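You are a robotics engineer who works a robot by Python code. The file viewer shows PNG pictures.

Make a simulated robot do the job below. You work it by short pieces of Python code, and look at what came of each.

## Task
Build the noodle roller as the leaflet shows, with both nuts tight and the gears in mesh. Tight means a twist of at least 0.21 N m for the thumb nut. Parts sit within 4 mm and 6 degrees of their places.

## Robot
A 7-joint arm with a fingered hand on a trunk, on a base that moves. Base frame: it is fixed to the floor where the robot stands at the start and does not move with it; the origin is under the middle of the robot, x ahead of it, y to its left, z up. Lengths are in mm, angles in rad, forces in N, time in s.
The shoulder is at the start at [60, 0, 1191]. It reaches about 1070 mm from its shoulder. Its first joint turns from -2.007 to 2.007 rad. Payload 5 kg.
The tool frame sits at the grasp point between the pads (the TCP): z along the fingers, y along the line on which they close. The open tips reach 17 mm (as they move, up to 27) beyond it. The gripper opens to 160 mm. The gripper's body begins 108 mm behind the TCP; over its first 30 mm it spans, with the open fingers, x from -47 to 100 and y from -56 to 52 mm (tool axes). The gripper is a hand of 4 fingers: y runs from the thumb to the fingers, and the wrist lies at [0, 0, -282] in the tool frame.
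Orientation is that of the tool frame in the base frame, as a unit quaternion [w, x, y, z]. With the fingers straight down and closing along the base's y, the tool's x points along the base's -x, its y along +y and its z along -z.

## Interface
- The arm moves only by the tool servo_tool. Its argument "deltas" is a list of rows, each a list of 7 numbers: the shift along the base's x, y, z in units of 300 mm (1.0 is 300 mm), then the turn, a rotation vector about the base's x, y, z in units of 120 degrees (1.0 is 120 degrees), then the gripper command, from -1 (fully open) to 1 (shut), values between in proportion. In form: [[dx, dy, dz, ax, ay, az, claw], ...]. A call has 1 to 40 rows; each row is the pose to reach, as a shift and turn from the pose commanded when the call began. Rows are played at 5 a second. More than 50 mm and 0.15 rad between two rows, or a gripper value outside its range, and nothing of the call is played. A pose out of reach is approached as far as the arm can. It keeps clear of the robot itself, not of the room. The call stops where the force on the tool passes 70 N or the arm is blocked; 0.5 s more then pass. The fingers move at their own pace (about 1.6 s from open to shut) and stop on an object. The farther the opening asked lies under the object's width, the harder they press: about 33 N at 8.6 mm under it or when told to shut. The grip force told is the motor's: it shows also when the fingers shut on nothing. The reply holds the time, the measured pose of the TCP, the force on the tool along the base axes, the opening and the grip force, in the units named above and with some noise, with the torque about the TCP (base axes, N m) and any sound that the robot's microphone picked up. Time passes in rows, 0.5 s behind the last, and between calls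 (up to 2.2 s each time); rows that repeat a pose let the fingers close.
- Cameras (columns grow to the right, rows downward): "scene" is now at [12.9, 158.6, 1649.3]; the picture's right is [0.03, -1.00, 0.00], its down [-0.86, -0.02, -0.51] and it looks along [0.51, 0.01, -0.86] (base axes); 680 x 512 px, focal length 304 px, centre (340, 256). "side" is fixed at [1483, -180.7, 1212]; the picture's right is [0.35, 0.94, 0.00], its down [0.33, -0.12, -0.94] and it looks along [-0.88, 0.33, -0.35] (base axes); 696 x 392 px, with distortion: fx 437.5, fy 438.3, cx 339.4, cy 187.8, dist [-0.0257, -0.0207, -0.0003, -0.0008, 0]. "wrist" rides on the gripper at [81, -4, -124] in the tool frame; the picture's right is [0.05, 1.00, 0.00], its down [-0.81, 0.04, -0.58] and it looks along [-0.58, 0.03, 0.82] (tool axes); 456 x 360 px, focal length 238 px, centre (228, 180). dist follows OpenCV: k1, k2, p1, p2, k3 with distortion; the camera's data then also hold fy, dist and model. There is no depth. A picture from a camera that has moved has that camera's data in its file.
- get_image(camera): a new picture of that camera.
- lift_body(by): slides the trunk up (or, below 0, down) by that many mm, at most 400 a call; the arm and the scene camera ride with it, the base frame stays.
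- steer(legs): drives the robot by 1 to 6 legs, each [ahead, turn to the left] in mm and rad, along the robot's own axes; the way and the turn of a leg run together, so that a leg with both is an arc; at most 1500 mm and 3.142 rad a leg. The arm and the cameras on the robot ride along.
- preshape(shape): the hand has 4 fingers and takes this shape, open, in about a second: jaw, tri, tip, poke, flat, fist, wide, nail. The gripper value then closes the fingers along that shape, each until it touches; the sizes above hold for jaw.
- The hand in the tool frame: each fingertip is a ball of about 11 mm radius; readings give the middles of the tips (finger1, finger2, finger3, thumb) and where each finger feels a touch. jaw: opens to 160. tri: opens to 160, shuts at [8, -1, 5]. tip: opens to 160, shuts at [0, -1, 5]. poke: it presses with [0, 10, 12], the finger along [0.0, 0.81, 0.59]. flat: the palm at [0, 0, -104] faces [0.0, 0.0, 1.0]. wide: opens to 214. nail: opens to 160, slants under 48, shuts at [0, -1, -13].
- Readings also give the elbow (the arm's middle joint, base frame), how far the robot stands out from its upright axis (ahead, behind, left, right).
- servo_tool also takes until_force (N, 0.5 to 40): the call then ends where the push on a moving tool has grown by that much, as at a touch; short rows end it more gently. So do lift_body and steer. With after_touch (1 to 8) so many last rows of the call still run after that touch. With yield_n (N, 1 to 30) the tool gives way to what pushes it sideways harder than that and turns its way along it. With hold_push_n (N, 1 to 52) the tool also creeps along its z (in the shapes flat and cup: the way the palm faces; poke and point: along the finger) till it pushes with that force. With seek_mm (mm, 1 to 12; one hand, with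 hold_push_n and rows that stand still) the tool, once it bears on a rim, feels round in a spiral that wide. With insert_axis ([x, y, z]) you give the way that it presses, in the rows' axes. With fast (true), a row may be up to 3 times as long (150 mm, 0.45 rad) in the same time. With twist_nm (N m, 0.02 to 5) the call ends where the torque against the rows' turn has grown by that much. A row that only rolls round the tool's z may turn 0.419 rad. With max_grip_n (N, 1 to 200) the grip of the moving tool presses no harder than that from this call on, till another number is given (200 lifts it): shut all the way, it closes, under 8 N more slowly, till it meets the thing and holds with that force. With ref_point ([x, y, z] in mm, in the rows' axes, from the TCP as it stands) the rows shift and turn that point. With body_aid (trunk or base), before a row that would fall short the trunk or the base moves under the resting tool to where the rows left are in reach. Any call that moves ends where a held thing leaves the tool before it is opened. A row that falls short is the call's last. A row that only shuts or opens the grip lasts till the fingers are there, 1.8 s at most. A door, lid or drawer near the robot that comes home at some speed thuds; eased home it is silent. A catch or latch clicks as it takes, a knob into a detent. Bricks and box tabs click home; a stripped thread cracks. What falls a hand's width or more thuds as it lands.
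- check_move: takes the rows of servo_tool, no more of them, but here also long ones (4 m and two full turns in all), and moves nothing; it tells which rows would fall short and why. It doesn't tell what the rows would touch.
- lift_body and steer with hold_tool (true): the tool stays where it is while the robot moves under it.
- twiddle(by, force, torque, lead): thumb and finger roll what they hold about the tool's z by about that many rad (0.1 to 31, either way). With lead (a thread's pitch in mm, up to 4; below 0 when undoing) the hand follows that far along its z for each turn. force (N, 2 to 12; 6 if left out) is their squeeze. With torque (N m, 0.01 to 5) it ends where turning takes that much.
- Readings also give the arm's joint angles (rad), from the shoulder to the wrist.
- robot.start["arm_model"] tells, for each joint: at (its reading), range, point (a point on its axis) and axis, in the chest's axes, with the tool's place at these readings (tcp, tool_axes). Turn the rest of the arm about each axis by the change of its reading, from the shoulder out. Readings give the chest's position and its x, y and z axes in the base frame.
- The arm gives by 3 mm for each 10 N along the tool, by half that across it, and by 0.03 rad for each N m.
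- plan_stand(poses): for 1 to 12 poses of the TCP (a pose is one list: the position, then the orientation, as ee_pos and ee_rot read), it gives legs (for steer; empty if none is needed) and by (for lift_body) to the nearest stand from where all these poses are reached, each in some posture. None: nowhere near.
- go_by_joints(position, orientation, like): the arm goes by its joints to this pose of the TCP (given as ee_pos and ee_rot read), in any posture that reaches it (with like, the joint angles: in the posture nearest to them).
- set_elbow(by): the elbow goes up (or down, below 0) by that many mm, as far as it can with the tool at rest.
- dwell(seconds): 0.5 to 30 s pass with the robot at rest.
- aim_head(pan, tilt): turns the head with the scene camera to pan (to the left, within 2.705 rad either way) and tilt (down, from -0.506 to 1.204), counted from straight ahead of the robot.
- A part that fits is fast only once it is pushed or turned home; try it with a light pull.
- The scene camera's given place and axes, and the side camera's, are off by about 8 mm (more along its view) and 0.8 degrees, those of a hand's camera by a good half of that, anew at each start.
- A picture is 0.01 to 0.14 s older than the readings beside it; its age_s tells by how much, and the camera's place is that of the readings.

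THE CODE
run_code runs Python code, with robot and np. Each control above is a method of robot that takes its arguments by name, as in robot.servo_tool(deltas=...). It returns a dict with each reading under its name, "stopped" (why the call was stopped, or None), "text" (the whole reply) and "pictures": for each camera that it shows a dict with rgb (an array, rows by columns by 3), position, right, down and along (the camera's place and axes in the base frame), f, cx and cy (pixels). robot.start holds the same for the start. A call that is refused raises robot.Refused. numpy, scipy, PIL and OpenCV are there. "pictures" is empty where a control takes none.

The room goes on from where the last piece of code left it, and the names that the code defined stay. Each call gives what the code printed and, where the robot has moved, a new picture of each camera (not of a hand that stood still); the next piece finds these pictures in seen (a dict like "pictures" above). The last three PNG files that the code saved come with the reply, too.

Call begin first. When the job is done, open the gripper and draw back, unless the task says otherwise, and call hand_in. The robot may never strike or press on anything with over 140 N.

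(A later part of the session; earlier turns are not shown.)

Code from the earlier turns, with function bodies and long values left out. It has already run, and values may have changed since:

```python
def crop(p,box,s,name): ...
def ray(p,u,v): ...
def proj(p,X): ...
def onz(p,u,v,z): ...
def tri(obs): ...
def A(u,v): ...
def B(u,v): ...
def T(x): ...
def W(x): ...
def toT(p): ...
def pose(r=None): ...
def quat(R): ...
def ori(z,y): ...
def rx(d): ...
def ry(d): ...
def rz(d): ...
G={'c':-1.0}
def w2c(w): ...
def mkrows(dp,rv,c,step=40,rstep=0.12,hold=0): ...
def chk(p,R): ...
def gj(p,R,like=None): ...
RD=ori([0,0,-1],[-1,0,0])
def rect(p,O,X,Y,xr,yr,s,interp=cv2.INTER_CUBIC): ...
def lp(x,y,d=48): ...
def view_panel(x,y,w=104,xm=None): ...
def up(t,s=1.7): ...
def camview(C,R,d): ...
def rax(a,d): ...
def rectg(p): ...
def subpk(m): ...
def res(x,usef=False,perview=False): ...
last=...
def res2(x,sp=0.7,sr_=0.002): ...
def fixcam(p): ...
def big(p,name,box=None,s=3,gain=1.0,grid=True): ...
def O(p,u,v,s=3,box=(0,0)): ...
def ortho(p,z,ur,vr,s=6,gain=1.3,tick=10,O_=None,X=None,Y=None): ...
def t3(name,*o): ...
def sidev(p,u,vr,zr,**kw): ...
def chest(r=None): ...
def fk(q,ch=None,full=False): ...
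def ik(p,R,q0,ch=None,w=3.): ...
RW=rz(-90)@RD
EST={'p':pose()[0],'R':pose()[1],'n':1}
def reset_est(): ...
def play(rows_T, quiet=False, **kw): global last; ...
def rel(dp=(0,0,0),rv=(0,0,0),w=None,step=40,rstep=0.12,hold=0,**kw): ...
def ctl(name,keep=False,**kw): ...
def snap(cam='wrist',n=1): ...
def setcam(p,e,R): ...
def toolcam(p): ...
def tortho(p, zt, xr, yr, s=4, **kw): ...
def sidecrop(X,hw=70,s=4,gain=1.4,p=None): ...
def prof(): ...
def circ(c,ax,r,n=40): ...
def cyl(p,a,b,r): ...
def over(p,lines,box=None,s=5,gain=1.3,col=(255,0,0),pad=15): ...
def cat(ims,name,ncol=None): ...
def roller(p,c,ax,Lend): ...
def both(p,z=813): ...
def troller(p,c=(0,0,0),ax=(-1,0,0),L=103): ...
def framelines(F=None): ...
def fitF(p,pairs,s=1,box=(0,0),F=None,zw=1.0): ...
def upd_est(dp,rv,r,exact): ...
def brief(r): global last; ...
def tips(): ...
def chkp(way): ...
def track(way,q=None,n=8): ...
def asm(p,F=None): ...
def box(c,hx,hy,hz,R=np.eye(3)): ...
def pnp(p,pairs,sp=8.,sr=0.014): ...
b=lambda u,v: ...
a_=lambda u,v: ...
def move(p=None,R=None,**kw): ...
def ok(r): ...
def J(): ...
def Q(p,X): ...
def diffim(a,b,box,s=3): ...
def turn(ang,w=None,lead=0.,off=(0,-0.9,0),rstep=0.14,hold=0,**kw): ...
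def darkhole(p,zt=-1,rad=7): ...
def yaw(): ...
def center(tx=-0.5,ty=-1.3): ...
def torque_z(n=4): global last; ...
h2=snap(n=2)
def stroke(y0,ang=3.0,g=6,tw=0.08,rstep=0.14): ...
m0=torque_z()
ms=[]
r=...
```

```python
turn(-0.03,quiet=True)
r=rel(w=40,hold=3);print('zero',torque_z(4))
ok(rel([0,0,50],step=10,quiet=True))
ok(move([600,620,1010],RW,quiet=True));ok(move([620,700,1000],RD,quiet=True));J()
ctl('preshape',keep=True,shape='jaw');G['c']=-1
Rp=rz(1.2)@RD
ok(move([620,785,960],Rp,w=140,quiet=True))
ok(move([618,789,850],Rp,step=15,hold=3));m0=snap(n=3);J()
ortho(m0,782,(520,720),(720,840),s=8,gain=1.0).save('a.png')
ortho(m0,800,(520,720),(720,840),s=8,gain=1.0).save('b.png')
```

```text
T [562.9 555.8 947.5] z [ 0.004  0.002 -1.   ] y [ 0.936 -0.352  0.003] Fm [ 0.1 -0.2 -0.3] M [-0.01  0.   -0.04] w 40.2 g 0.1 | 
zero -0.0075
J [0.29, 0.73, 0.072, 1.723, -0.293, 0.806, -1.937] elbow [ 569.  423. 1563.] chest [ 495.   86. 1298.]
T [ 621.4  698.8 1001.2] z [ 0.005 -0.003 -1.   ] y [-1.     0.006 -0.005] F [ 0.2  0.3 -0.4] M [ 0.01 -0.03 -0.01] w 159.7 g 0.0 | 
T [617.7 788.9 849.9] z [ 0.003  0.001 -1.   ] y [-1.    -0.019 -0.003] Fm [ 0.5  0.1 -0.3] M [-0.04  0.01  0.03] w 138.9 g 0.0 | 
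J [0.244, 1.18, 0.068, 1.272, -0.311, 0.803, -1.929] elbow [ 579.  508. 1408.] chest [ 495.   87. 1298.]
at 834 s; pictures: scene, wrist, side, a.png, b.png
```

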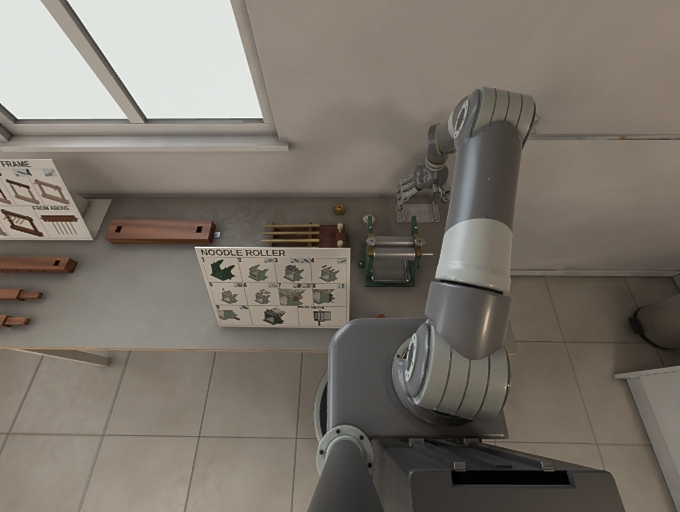

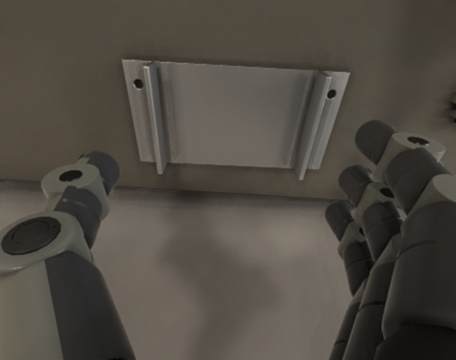

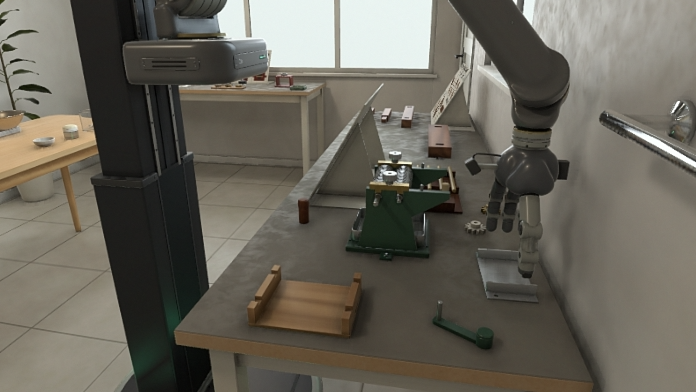

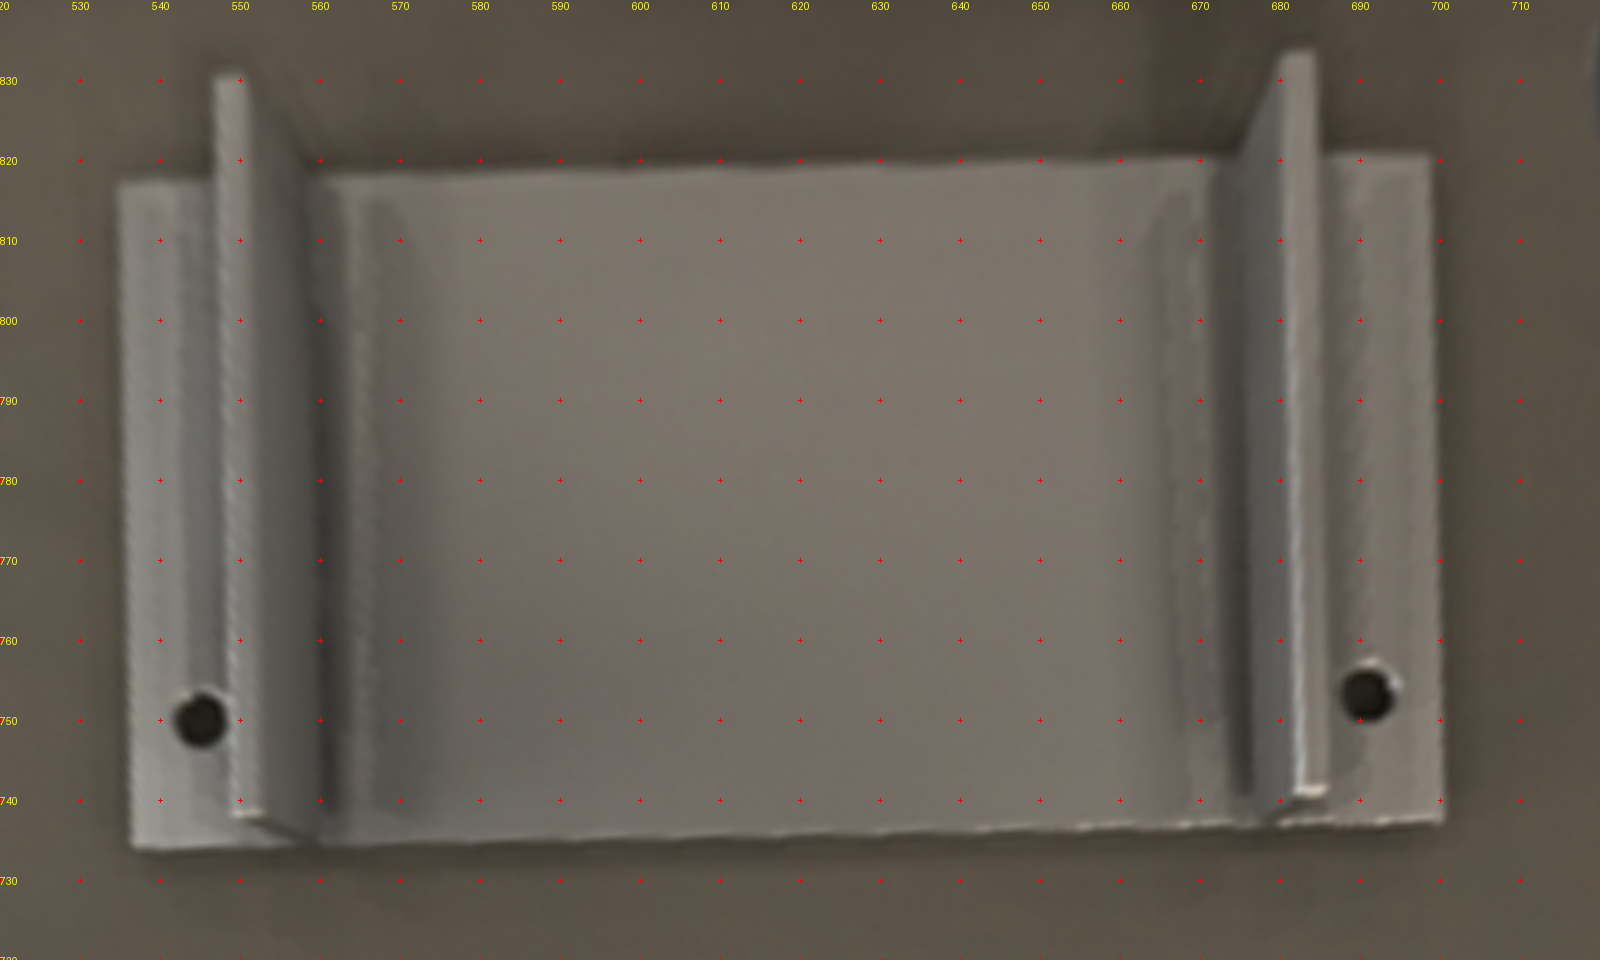

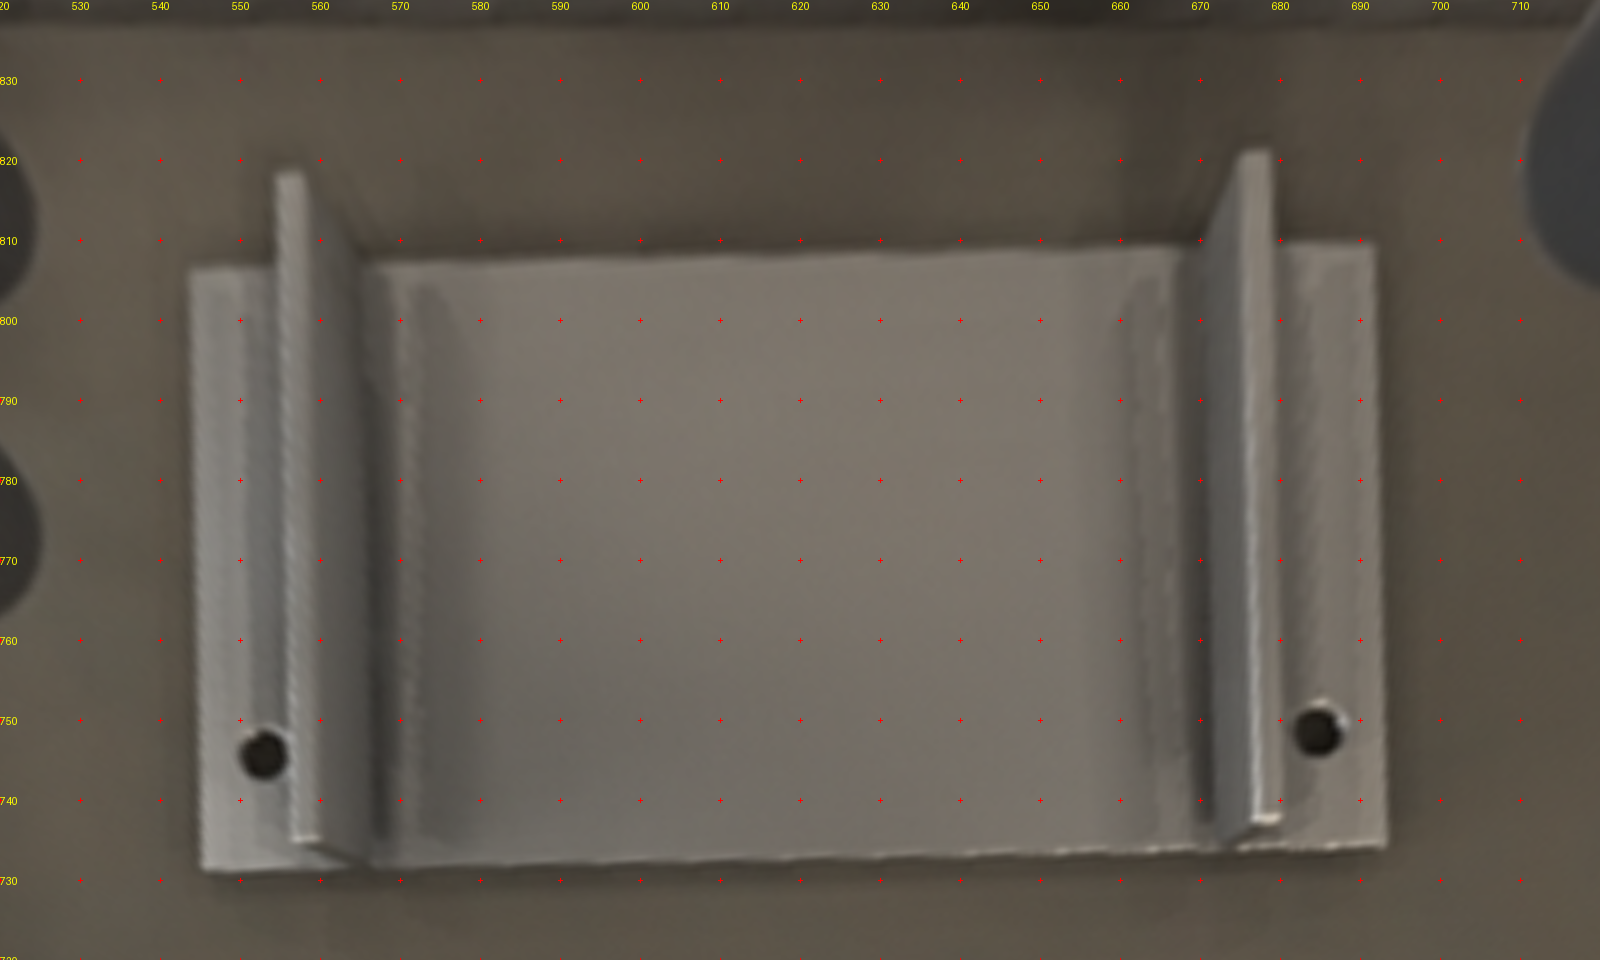

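```python
import inspect
p=snap('wrist')
print(pose(), EST['p'], G)
im=ortho(p,782,(500,740),(700,860),s=4)
cat([big(p,None,None,2) if False else im],'a.png',1)
```

```text
(array([617.716, 788.855, 849.9  ]), array([[ 0.019, -1.   ,  0.003],
       [-1.   , -0.019,  0.001],
       [-0.001, -0.003, -1.   ]])) [617.943 788.971 849.98 ] {'c': -0.75}
at 834 s; pictures: a.png
```

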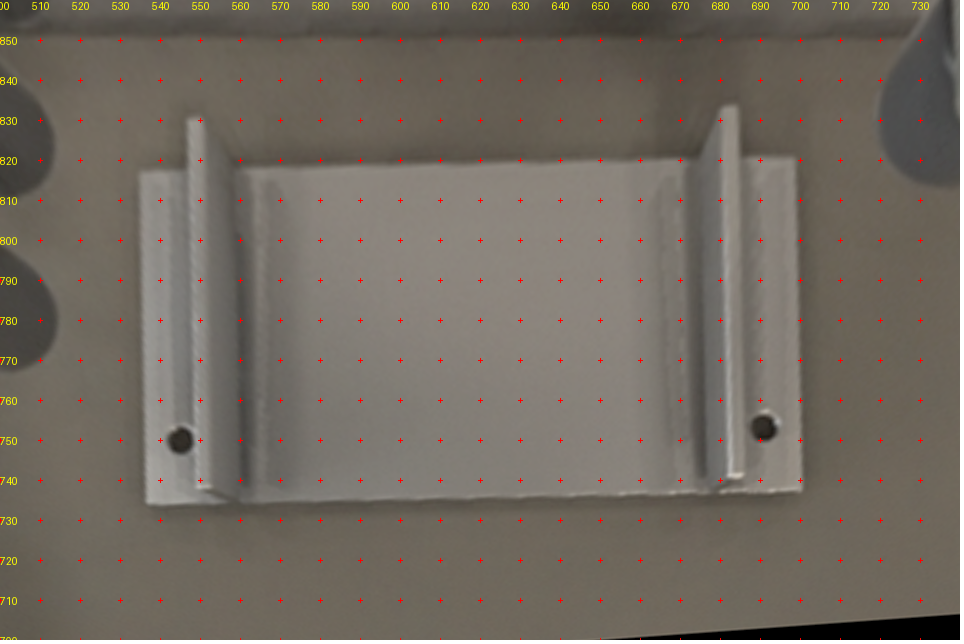

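```python
from PIL import Image
ps=snap('scene'); pd=snap('side')
def im_(p,s=2): 
    return Image.fromarray(np.clip(p['rgb'],0,255).astype(np.uint8)).resize((p['rgb'].shape[1]*s,p['rgb'].shape[0]*s),Image.BICUBIC)
im_(p).save('a.png'); im_(ps).save('b.png'); im_(pd).save('c.png')
print(tips())
print(list(last.keys()))
print(last['text'])
```

```text
tips [[30.2, 80.1, 6.1], [-0.8, 79.8, 5.3], [-29.7, 80.8, 6.1], [0.4, -83.3, 4.2]]
None
['stopped', 'text', 'clock', 'ee_pos', 'ee_rot', 'ft_force', 'mean force', 'torque', 'grip_width', 'gripper_force', 'shape', 'fingertips', 'joint angles', 'elbow', "joints allow a turn about the tool's z of", 'trunk travel left (down, up)', 'robot x, y, heading', 'stands out', 'chest position', 'chest axes', 'head pan, tilt', 'pictures']
clock: 833.8
ee_pos: [936.4, 356.4, 849.9]
ee_rot: [0.001, -0.5, 0.866, -0.001]
ft_force: [0.3, -0.4, 0.6]
mean force: [0.45, -0.14, -0.3]
torque: [-0.03, 0.03, 0.03]
grip_width: 138.9
gripper_force: 0.0
shape: jaw
fingertips: [[30.2, 80.1, 6.1], [-0.8, 79.8, 5.3], [-29.7, 80.8, 6.1], [0.4, -83.3, 4.2]]
joint angles: [0.244, 1.18, 0.068, 1.272, -0.311, 0.803, -1.929]
elbow: [758.5, 135.5, 1407.6]
joints allow a turn about the tool's z of: [5.934, -1.396]
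trunk travel left (down, up): [-907.0, 83.0]
robot x, y, heading: [467.6, -180.6, 1.037]
stands out: [759.0, 302.0, 345.0, 345.0]
chest position: [468.7, -181.7, 1298.4]
chest axes: [[0.5057, 0.8627, -0.0002], [-0.8627, 0.5057, 0.0], [0.0001, 0.0001, 1.0]]
head pan, tilt: [0.0, 1.101]
at 834 s; pictures: a.png, b.png, c.png
```

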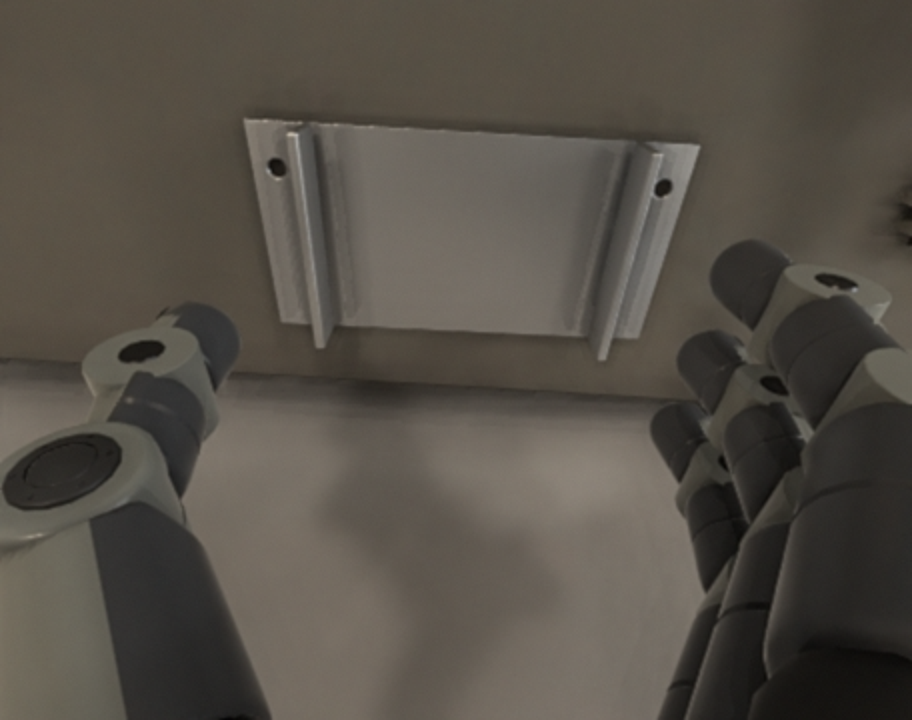

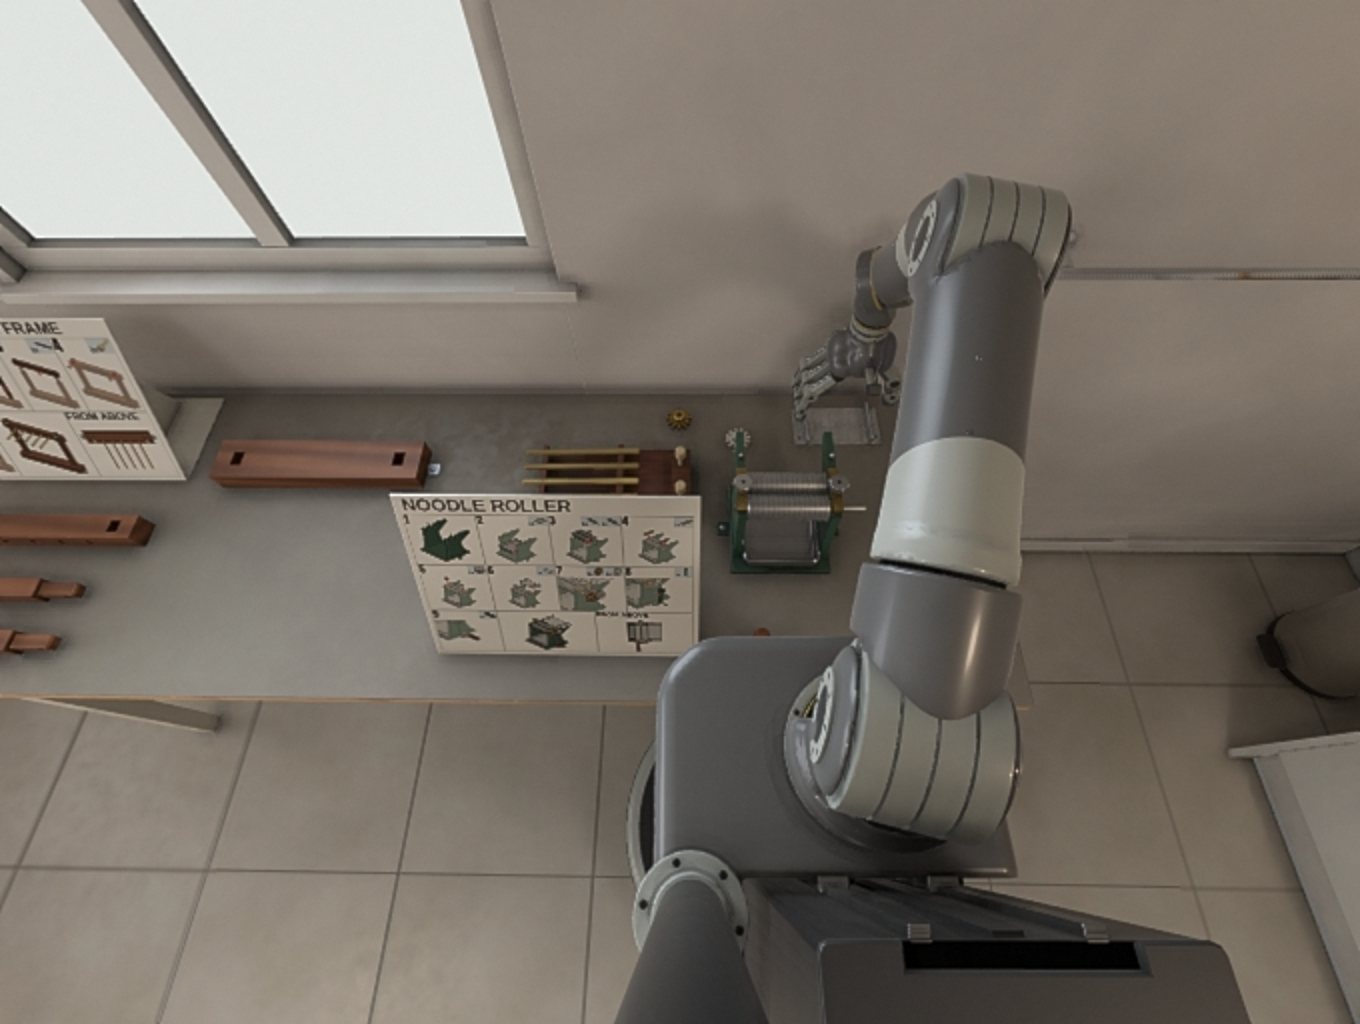

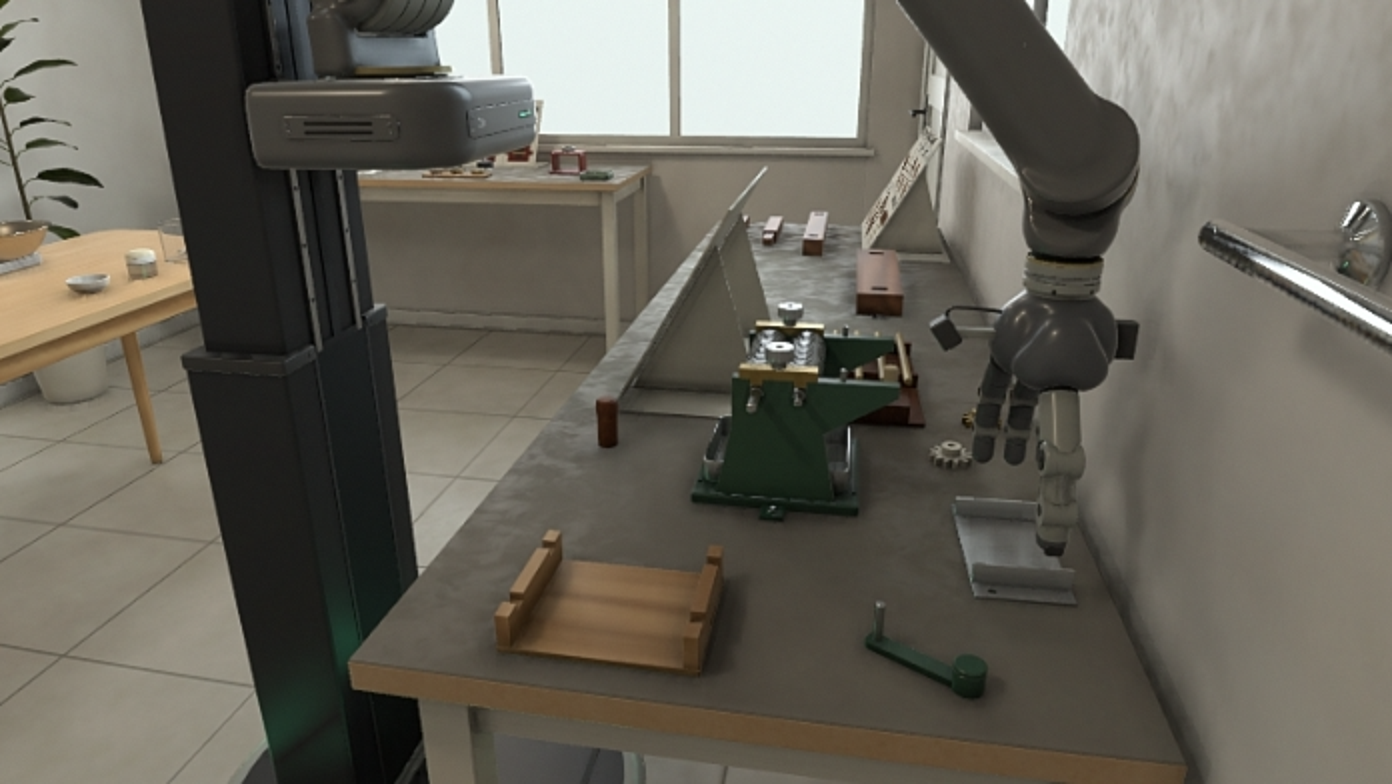

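```python
r=move((616.8,788.0,812),Rp,w=140); ok(r)
r=rel((0,0,-16),step=2,until_force=3,hold=0)
print(r['stopped'], pose()[0], r['ft_force'], r.get('touch'))
p=snap('wrist'); im_(p).save('a.png')
```

```text
T [616.7 788.1 811.8] z [ 0.004 -0.002 -1.   ] y [-1.    -0.019 -0.003] F [ 0.4 -0.  -0.2] M [-0.01  0.05 -0.02] w 138.9 g 0.1 | 
T [618.1 788.5 799.5] z [ 0.002 -0.001 -1.   ] y [-1.    -0.019 -0.002] F [0.4 0.6 1.5] M [-0.03  0.1  -0.03] w 138.9 g 0.1 | touch: [[29.6, 81.0, 15.8], [0.2, 81.1, 16.0], [-29.8, 80.7, 16.3], [0.3, -80.5, 16.3]] / stopped in row 8: force
stopped in row 8: the force on the tool changed by as much as was asked; the commanded pose now lies on the row's line, as far along as the tool got [618.06  788.479 799.5  ] [0.7, 0.3, 1.5] [[29.6, 81.0, 15.8], [0.2, 81.1, 16.0], [-29.8, 80.7, 16.3], [0.3, -80.5, 16.3]]
at 837 s; pictures: scene, wrist, side, a.png
```

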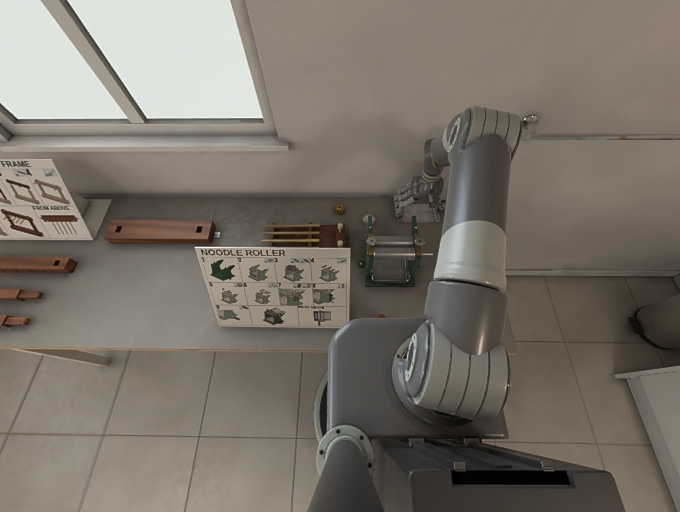

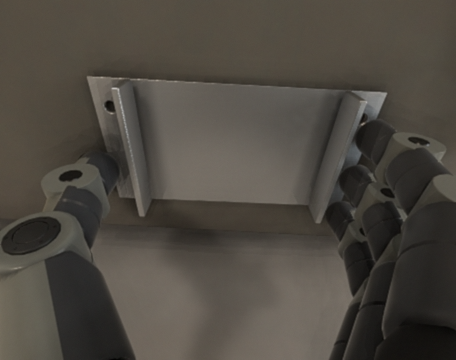

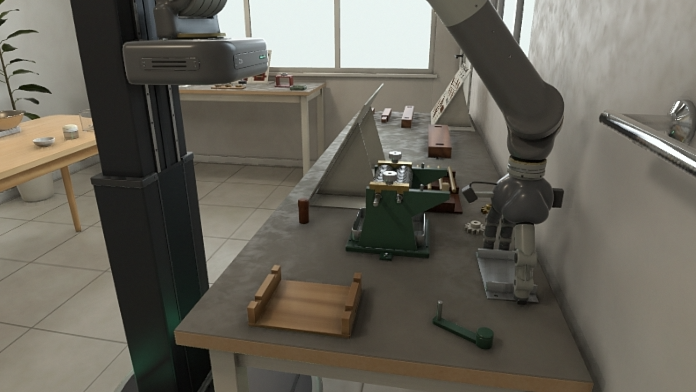

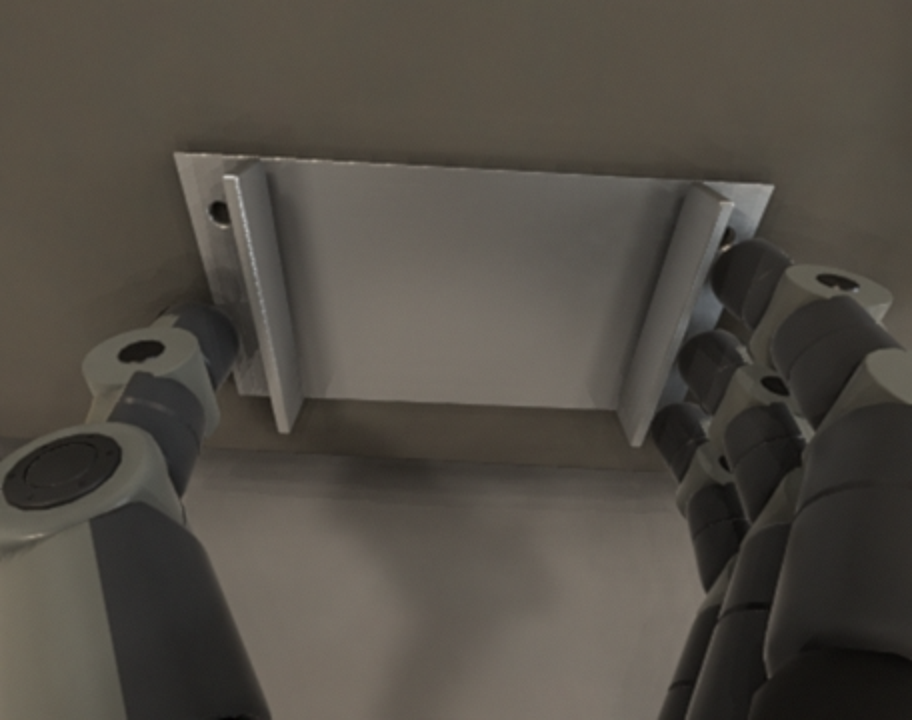

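```python
r=rel((-0.6,-2.0,1.2),step=5); ok(r)
r=rel(w=0,hold=8,max_grip_n=20)
print(tips())
r=rel((0,0,10),step=3,hold=2); ok(r)
print(r.get('touch'), r.get('mean force'))
p=snap('wrist',n=3); im_(p).save('a.png')
pd=snap('side'); im_(pd,3).crop((1200,550,1900,1050)).save('b.png')
```

```text
T [617.4 786.2 800.2] z [ 0.002 -0.001 -1.   ] y [-1.    -0.019 -0.002] F [ 0.3 -0.2  1.6] M [-0.    0.04  0.02] w 140.5 g 0.1 | touch: [[30.7, 81.2, 17.1], [0.3, 81.7, 16.9], -, -]
T [617.3 786.1 800.2] z [ 0.003  0.001 -1.   ] y [-1.    -0.019 -0.003] Fm [-0.5 -0.2  0.5] M [-0.01  0.02  0.01] w 124.4 g 20.2 | touch: [[31.0, 76.6, 17.0], [0.7, 77.6, 17.0], [-27.8, 77.6, 18.4], [0.2, -67.2, 2.5]]
tips [[29.5, 72.8, 5.6], [-0.2, 72.6, 6.6], [-30.0, 71.6, 7.2], [-0.2, -76.0, 4.9]]
None
T [617.7 785.1 809.6] z [ 0.003  0.001 -1.   ] y [-1.    -0.019 -0.003] Fm [-0.2 -0.2 -1. ] M [ 0.01 -0.   -0.01] w 124.0 g 20.0 | touch: [[31.4, 77.5, 17.5], [1.7, 77.6, 17.4], [-27.2, 76.8, 17.7], [0.1, -67.5, 2.1]]
[[31.4, 77.5, 17.5], [1.7, 77.6, 17.4], [-27.2, 76.8, 17.7], [0.1, -67.5, 2.1]] [-0.27, -0.11, -0.97]
at 841 s; pictures: scene, wrist, side, a.png, b.png
```

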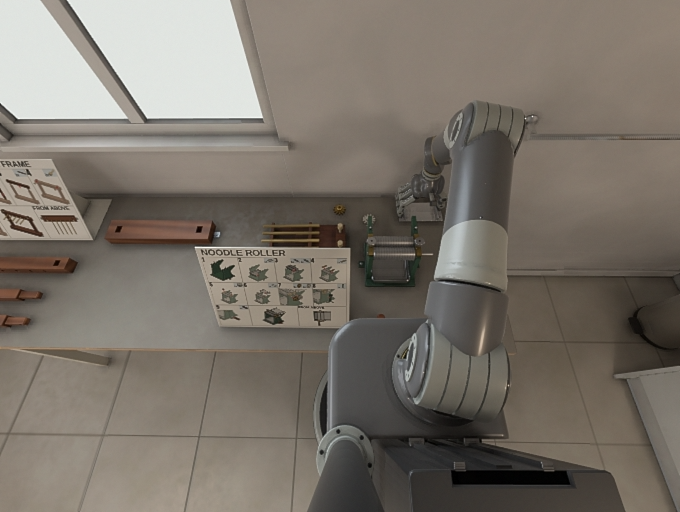

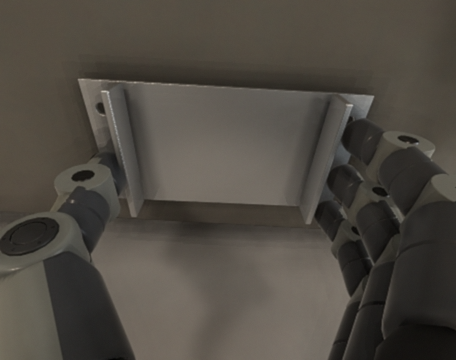

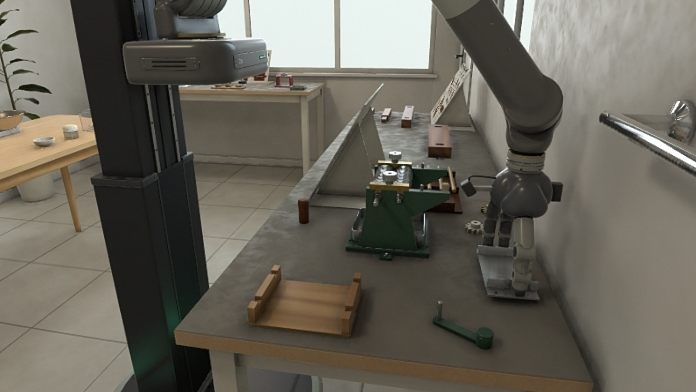

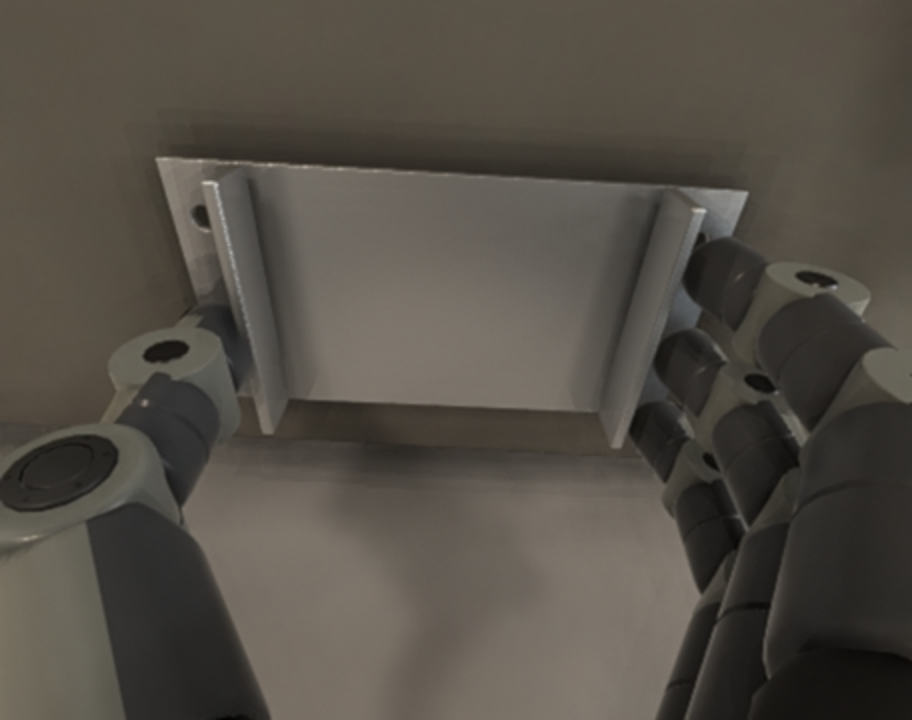

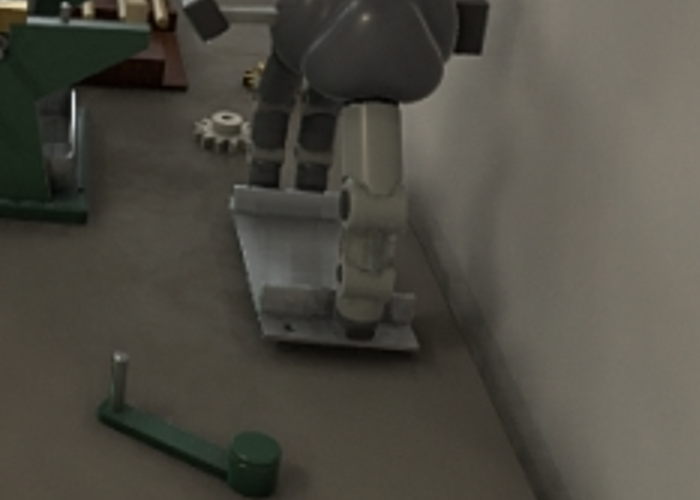

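```python
r=move((617,780,975),Rp,step=15); ok(r)
r=move((489,690,970),RD,step=15,hold=2); ok(r)
p=snap('wrist',n=4); pA=p
im_(p,3).save('a.png')
cat([tortho(p,18.2,(-60,70),(-100,100),s=7)],'b.png',1)
```

```text
T [617.4 778.7 975. ] z [ 0.004  0.003 -1.   ] y [-1.    -0.019 -0.004] F [-0.3 -0.2 -1.8] M [0.03 0.01 0.  ] w 124.0 g 20.4 | touch: [[30.4, 77.0, 16.8], [1.9, 77.0, 16.6], [-28.3, 76.6, 18.5], [0.2, -67.1, 1.8]]
T [488.5 689.1 968.9] z [-0.003 -0.001 -1.   ] y [-1.    -0.001  0.003] Fm [-0.6  0.  -1.6] M [ 0.02 -0.02 -0.02] w 123.9 g 19.4 | touch: [[31.2, 77.2, 17.0], [1.3, 77.2, 16.8], [-28.8, 77.4, 18.4], [0.3, -66.0, 1.9]]
at 846 s; pictures: scene, wrist, side, a.png, b.png
```

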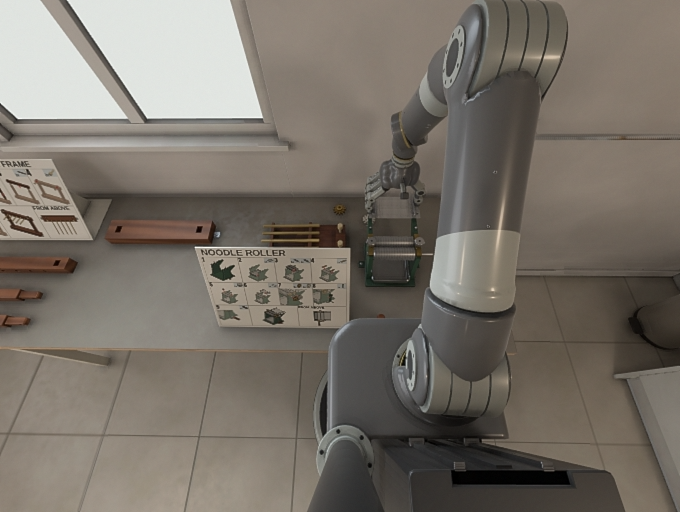

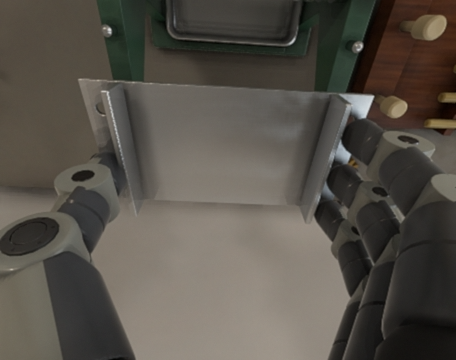

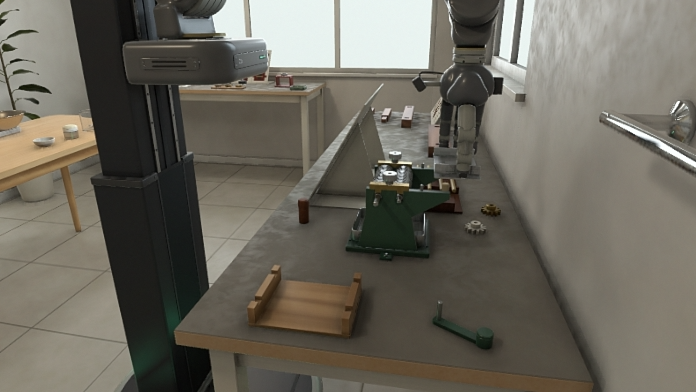

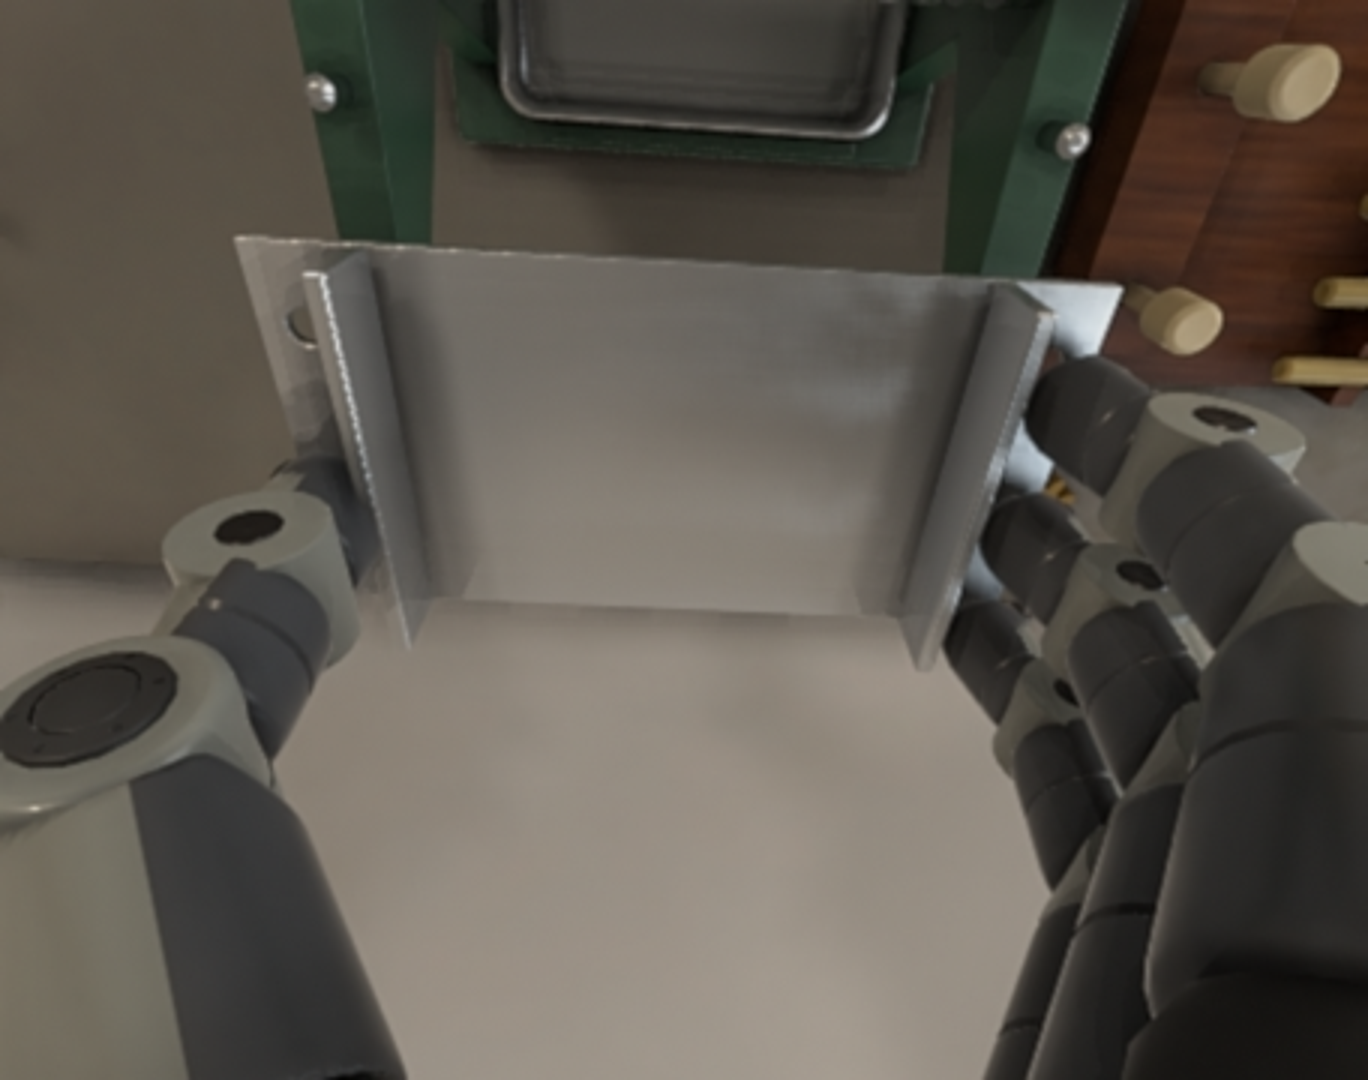

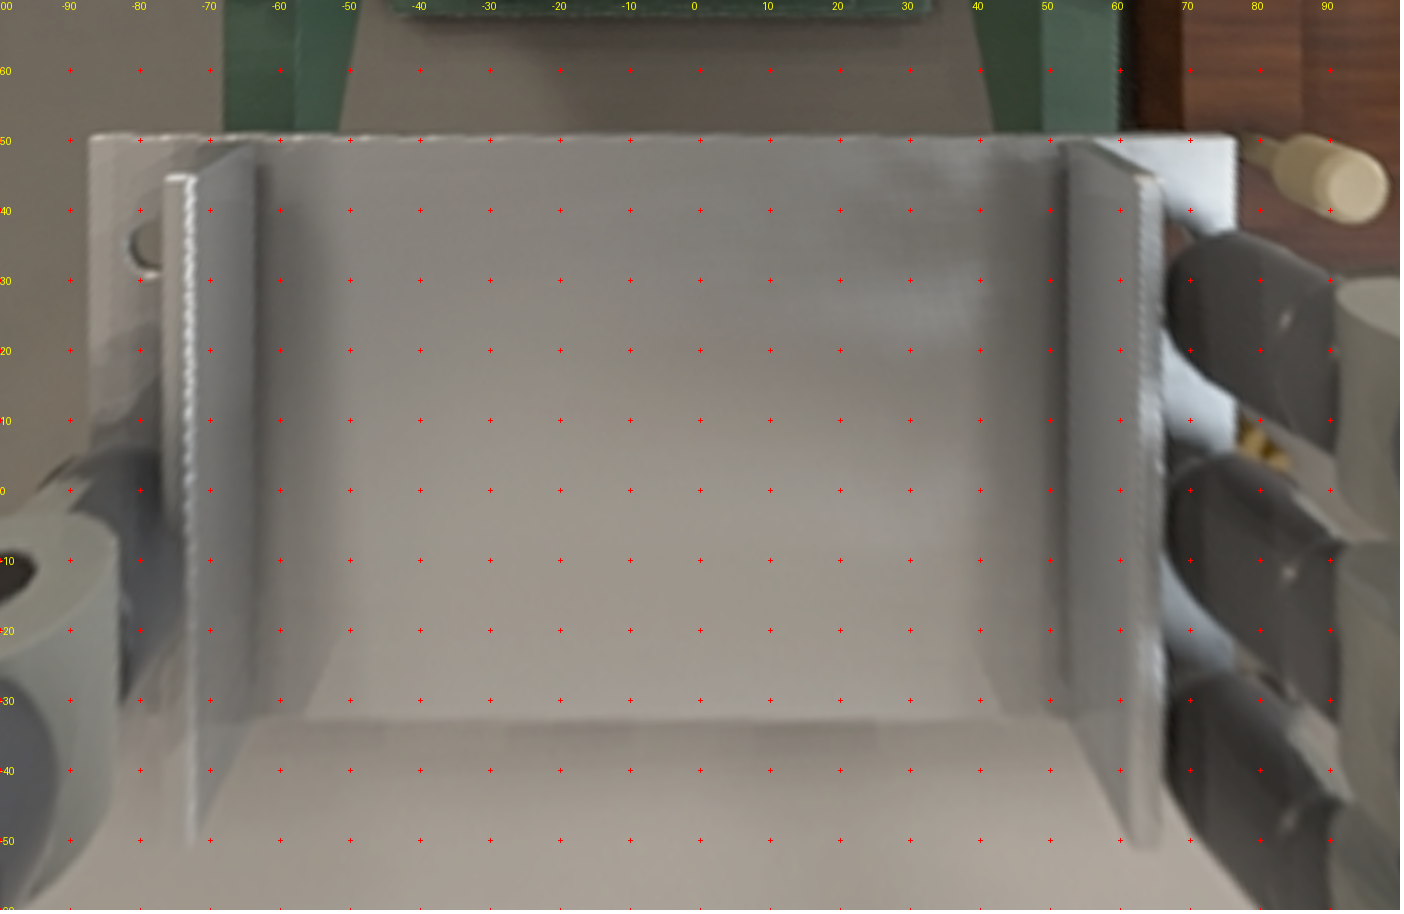

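```python
r=move((485.2,676.5,956),RD,step=10,hold=2); ok(r)
p=snap('wrist',n=4); pB=p
a=tortho(p,18.2,(20,80),(-100,-55),s=14); b=tortho(p,18.2,(20,80),(45,90),s=14)
zt=EST['p'][2]-926.5
a2=tortho(p,zt,(20,80),(-100,-55),s=14); b2=tortho(p,zt,(20,80),(45,90),s=14)
print(zt)
cat([a,b],'a.png',2); cat([a2,b2],'b.png',2)
```

```text
T [485.4 676.5 954.8] z [-0.005 -0.002 -1.   ] y [-1.    -0.001  0.005] Fm [ 0.1 -0.5 -2.3] M [-0.01  0.03  0.  ] w 123.9 g 19.7 | touch: [[30.6, 77.1, 16.9], [1.2, 76.7, 16.7], [-29.2, 76.6, 17.7], [0.2, -67.1, 2.1]]
29.25999999999999
at 847 s; pictures: scene, wrist, side, a.png, b.png
```

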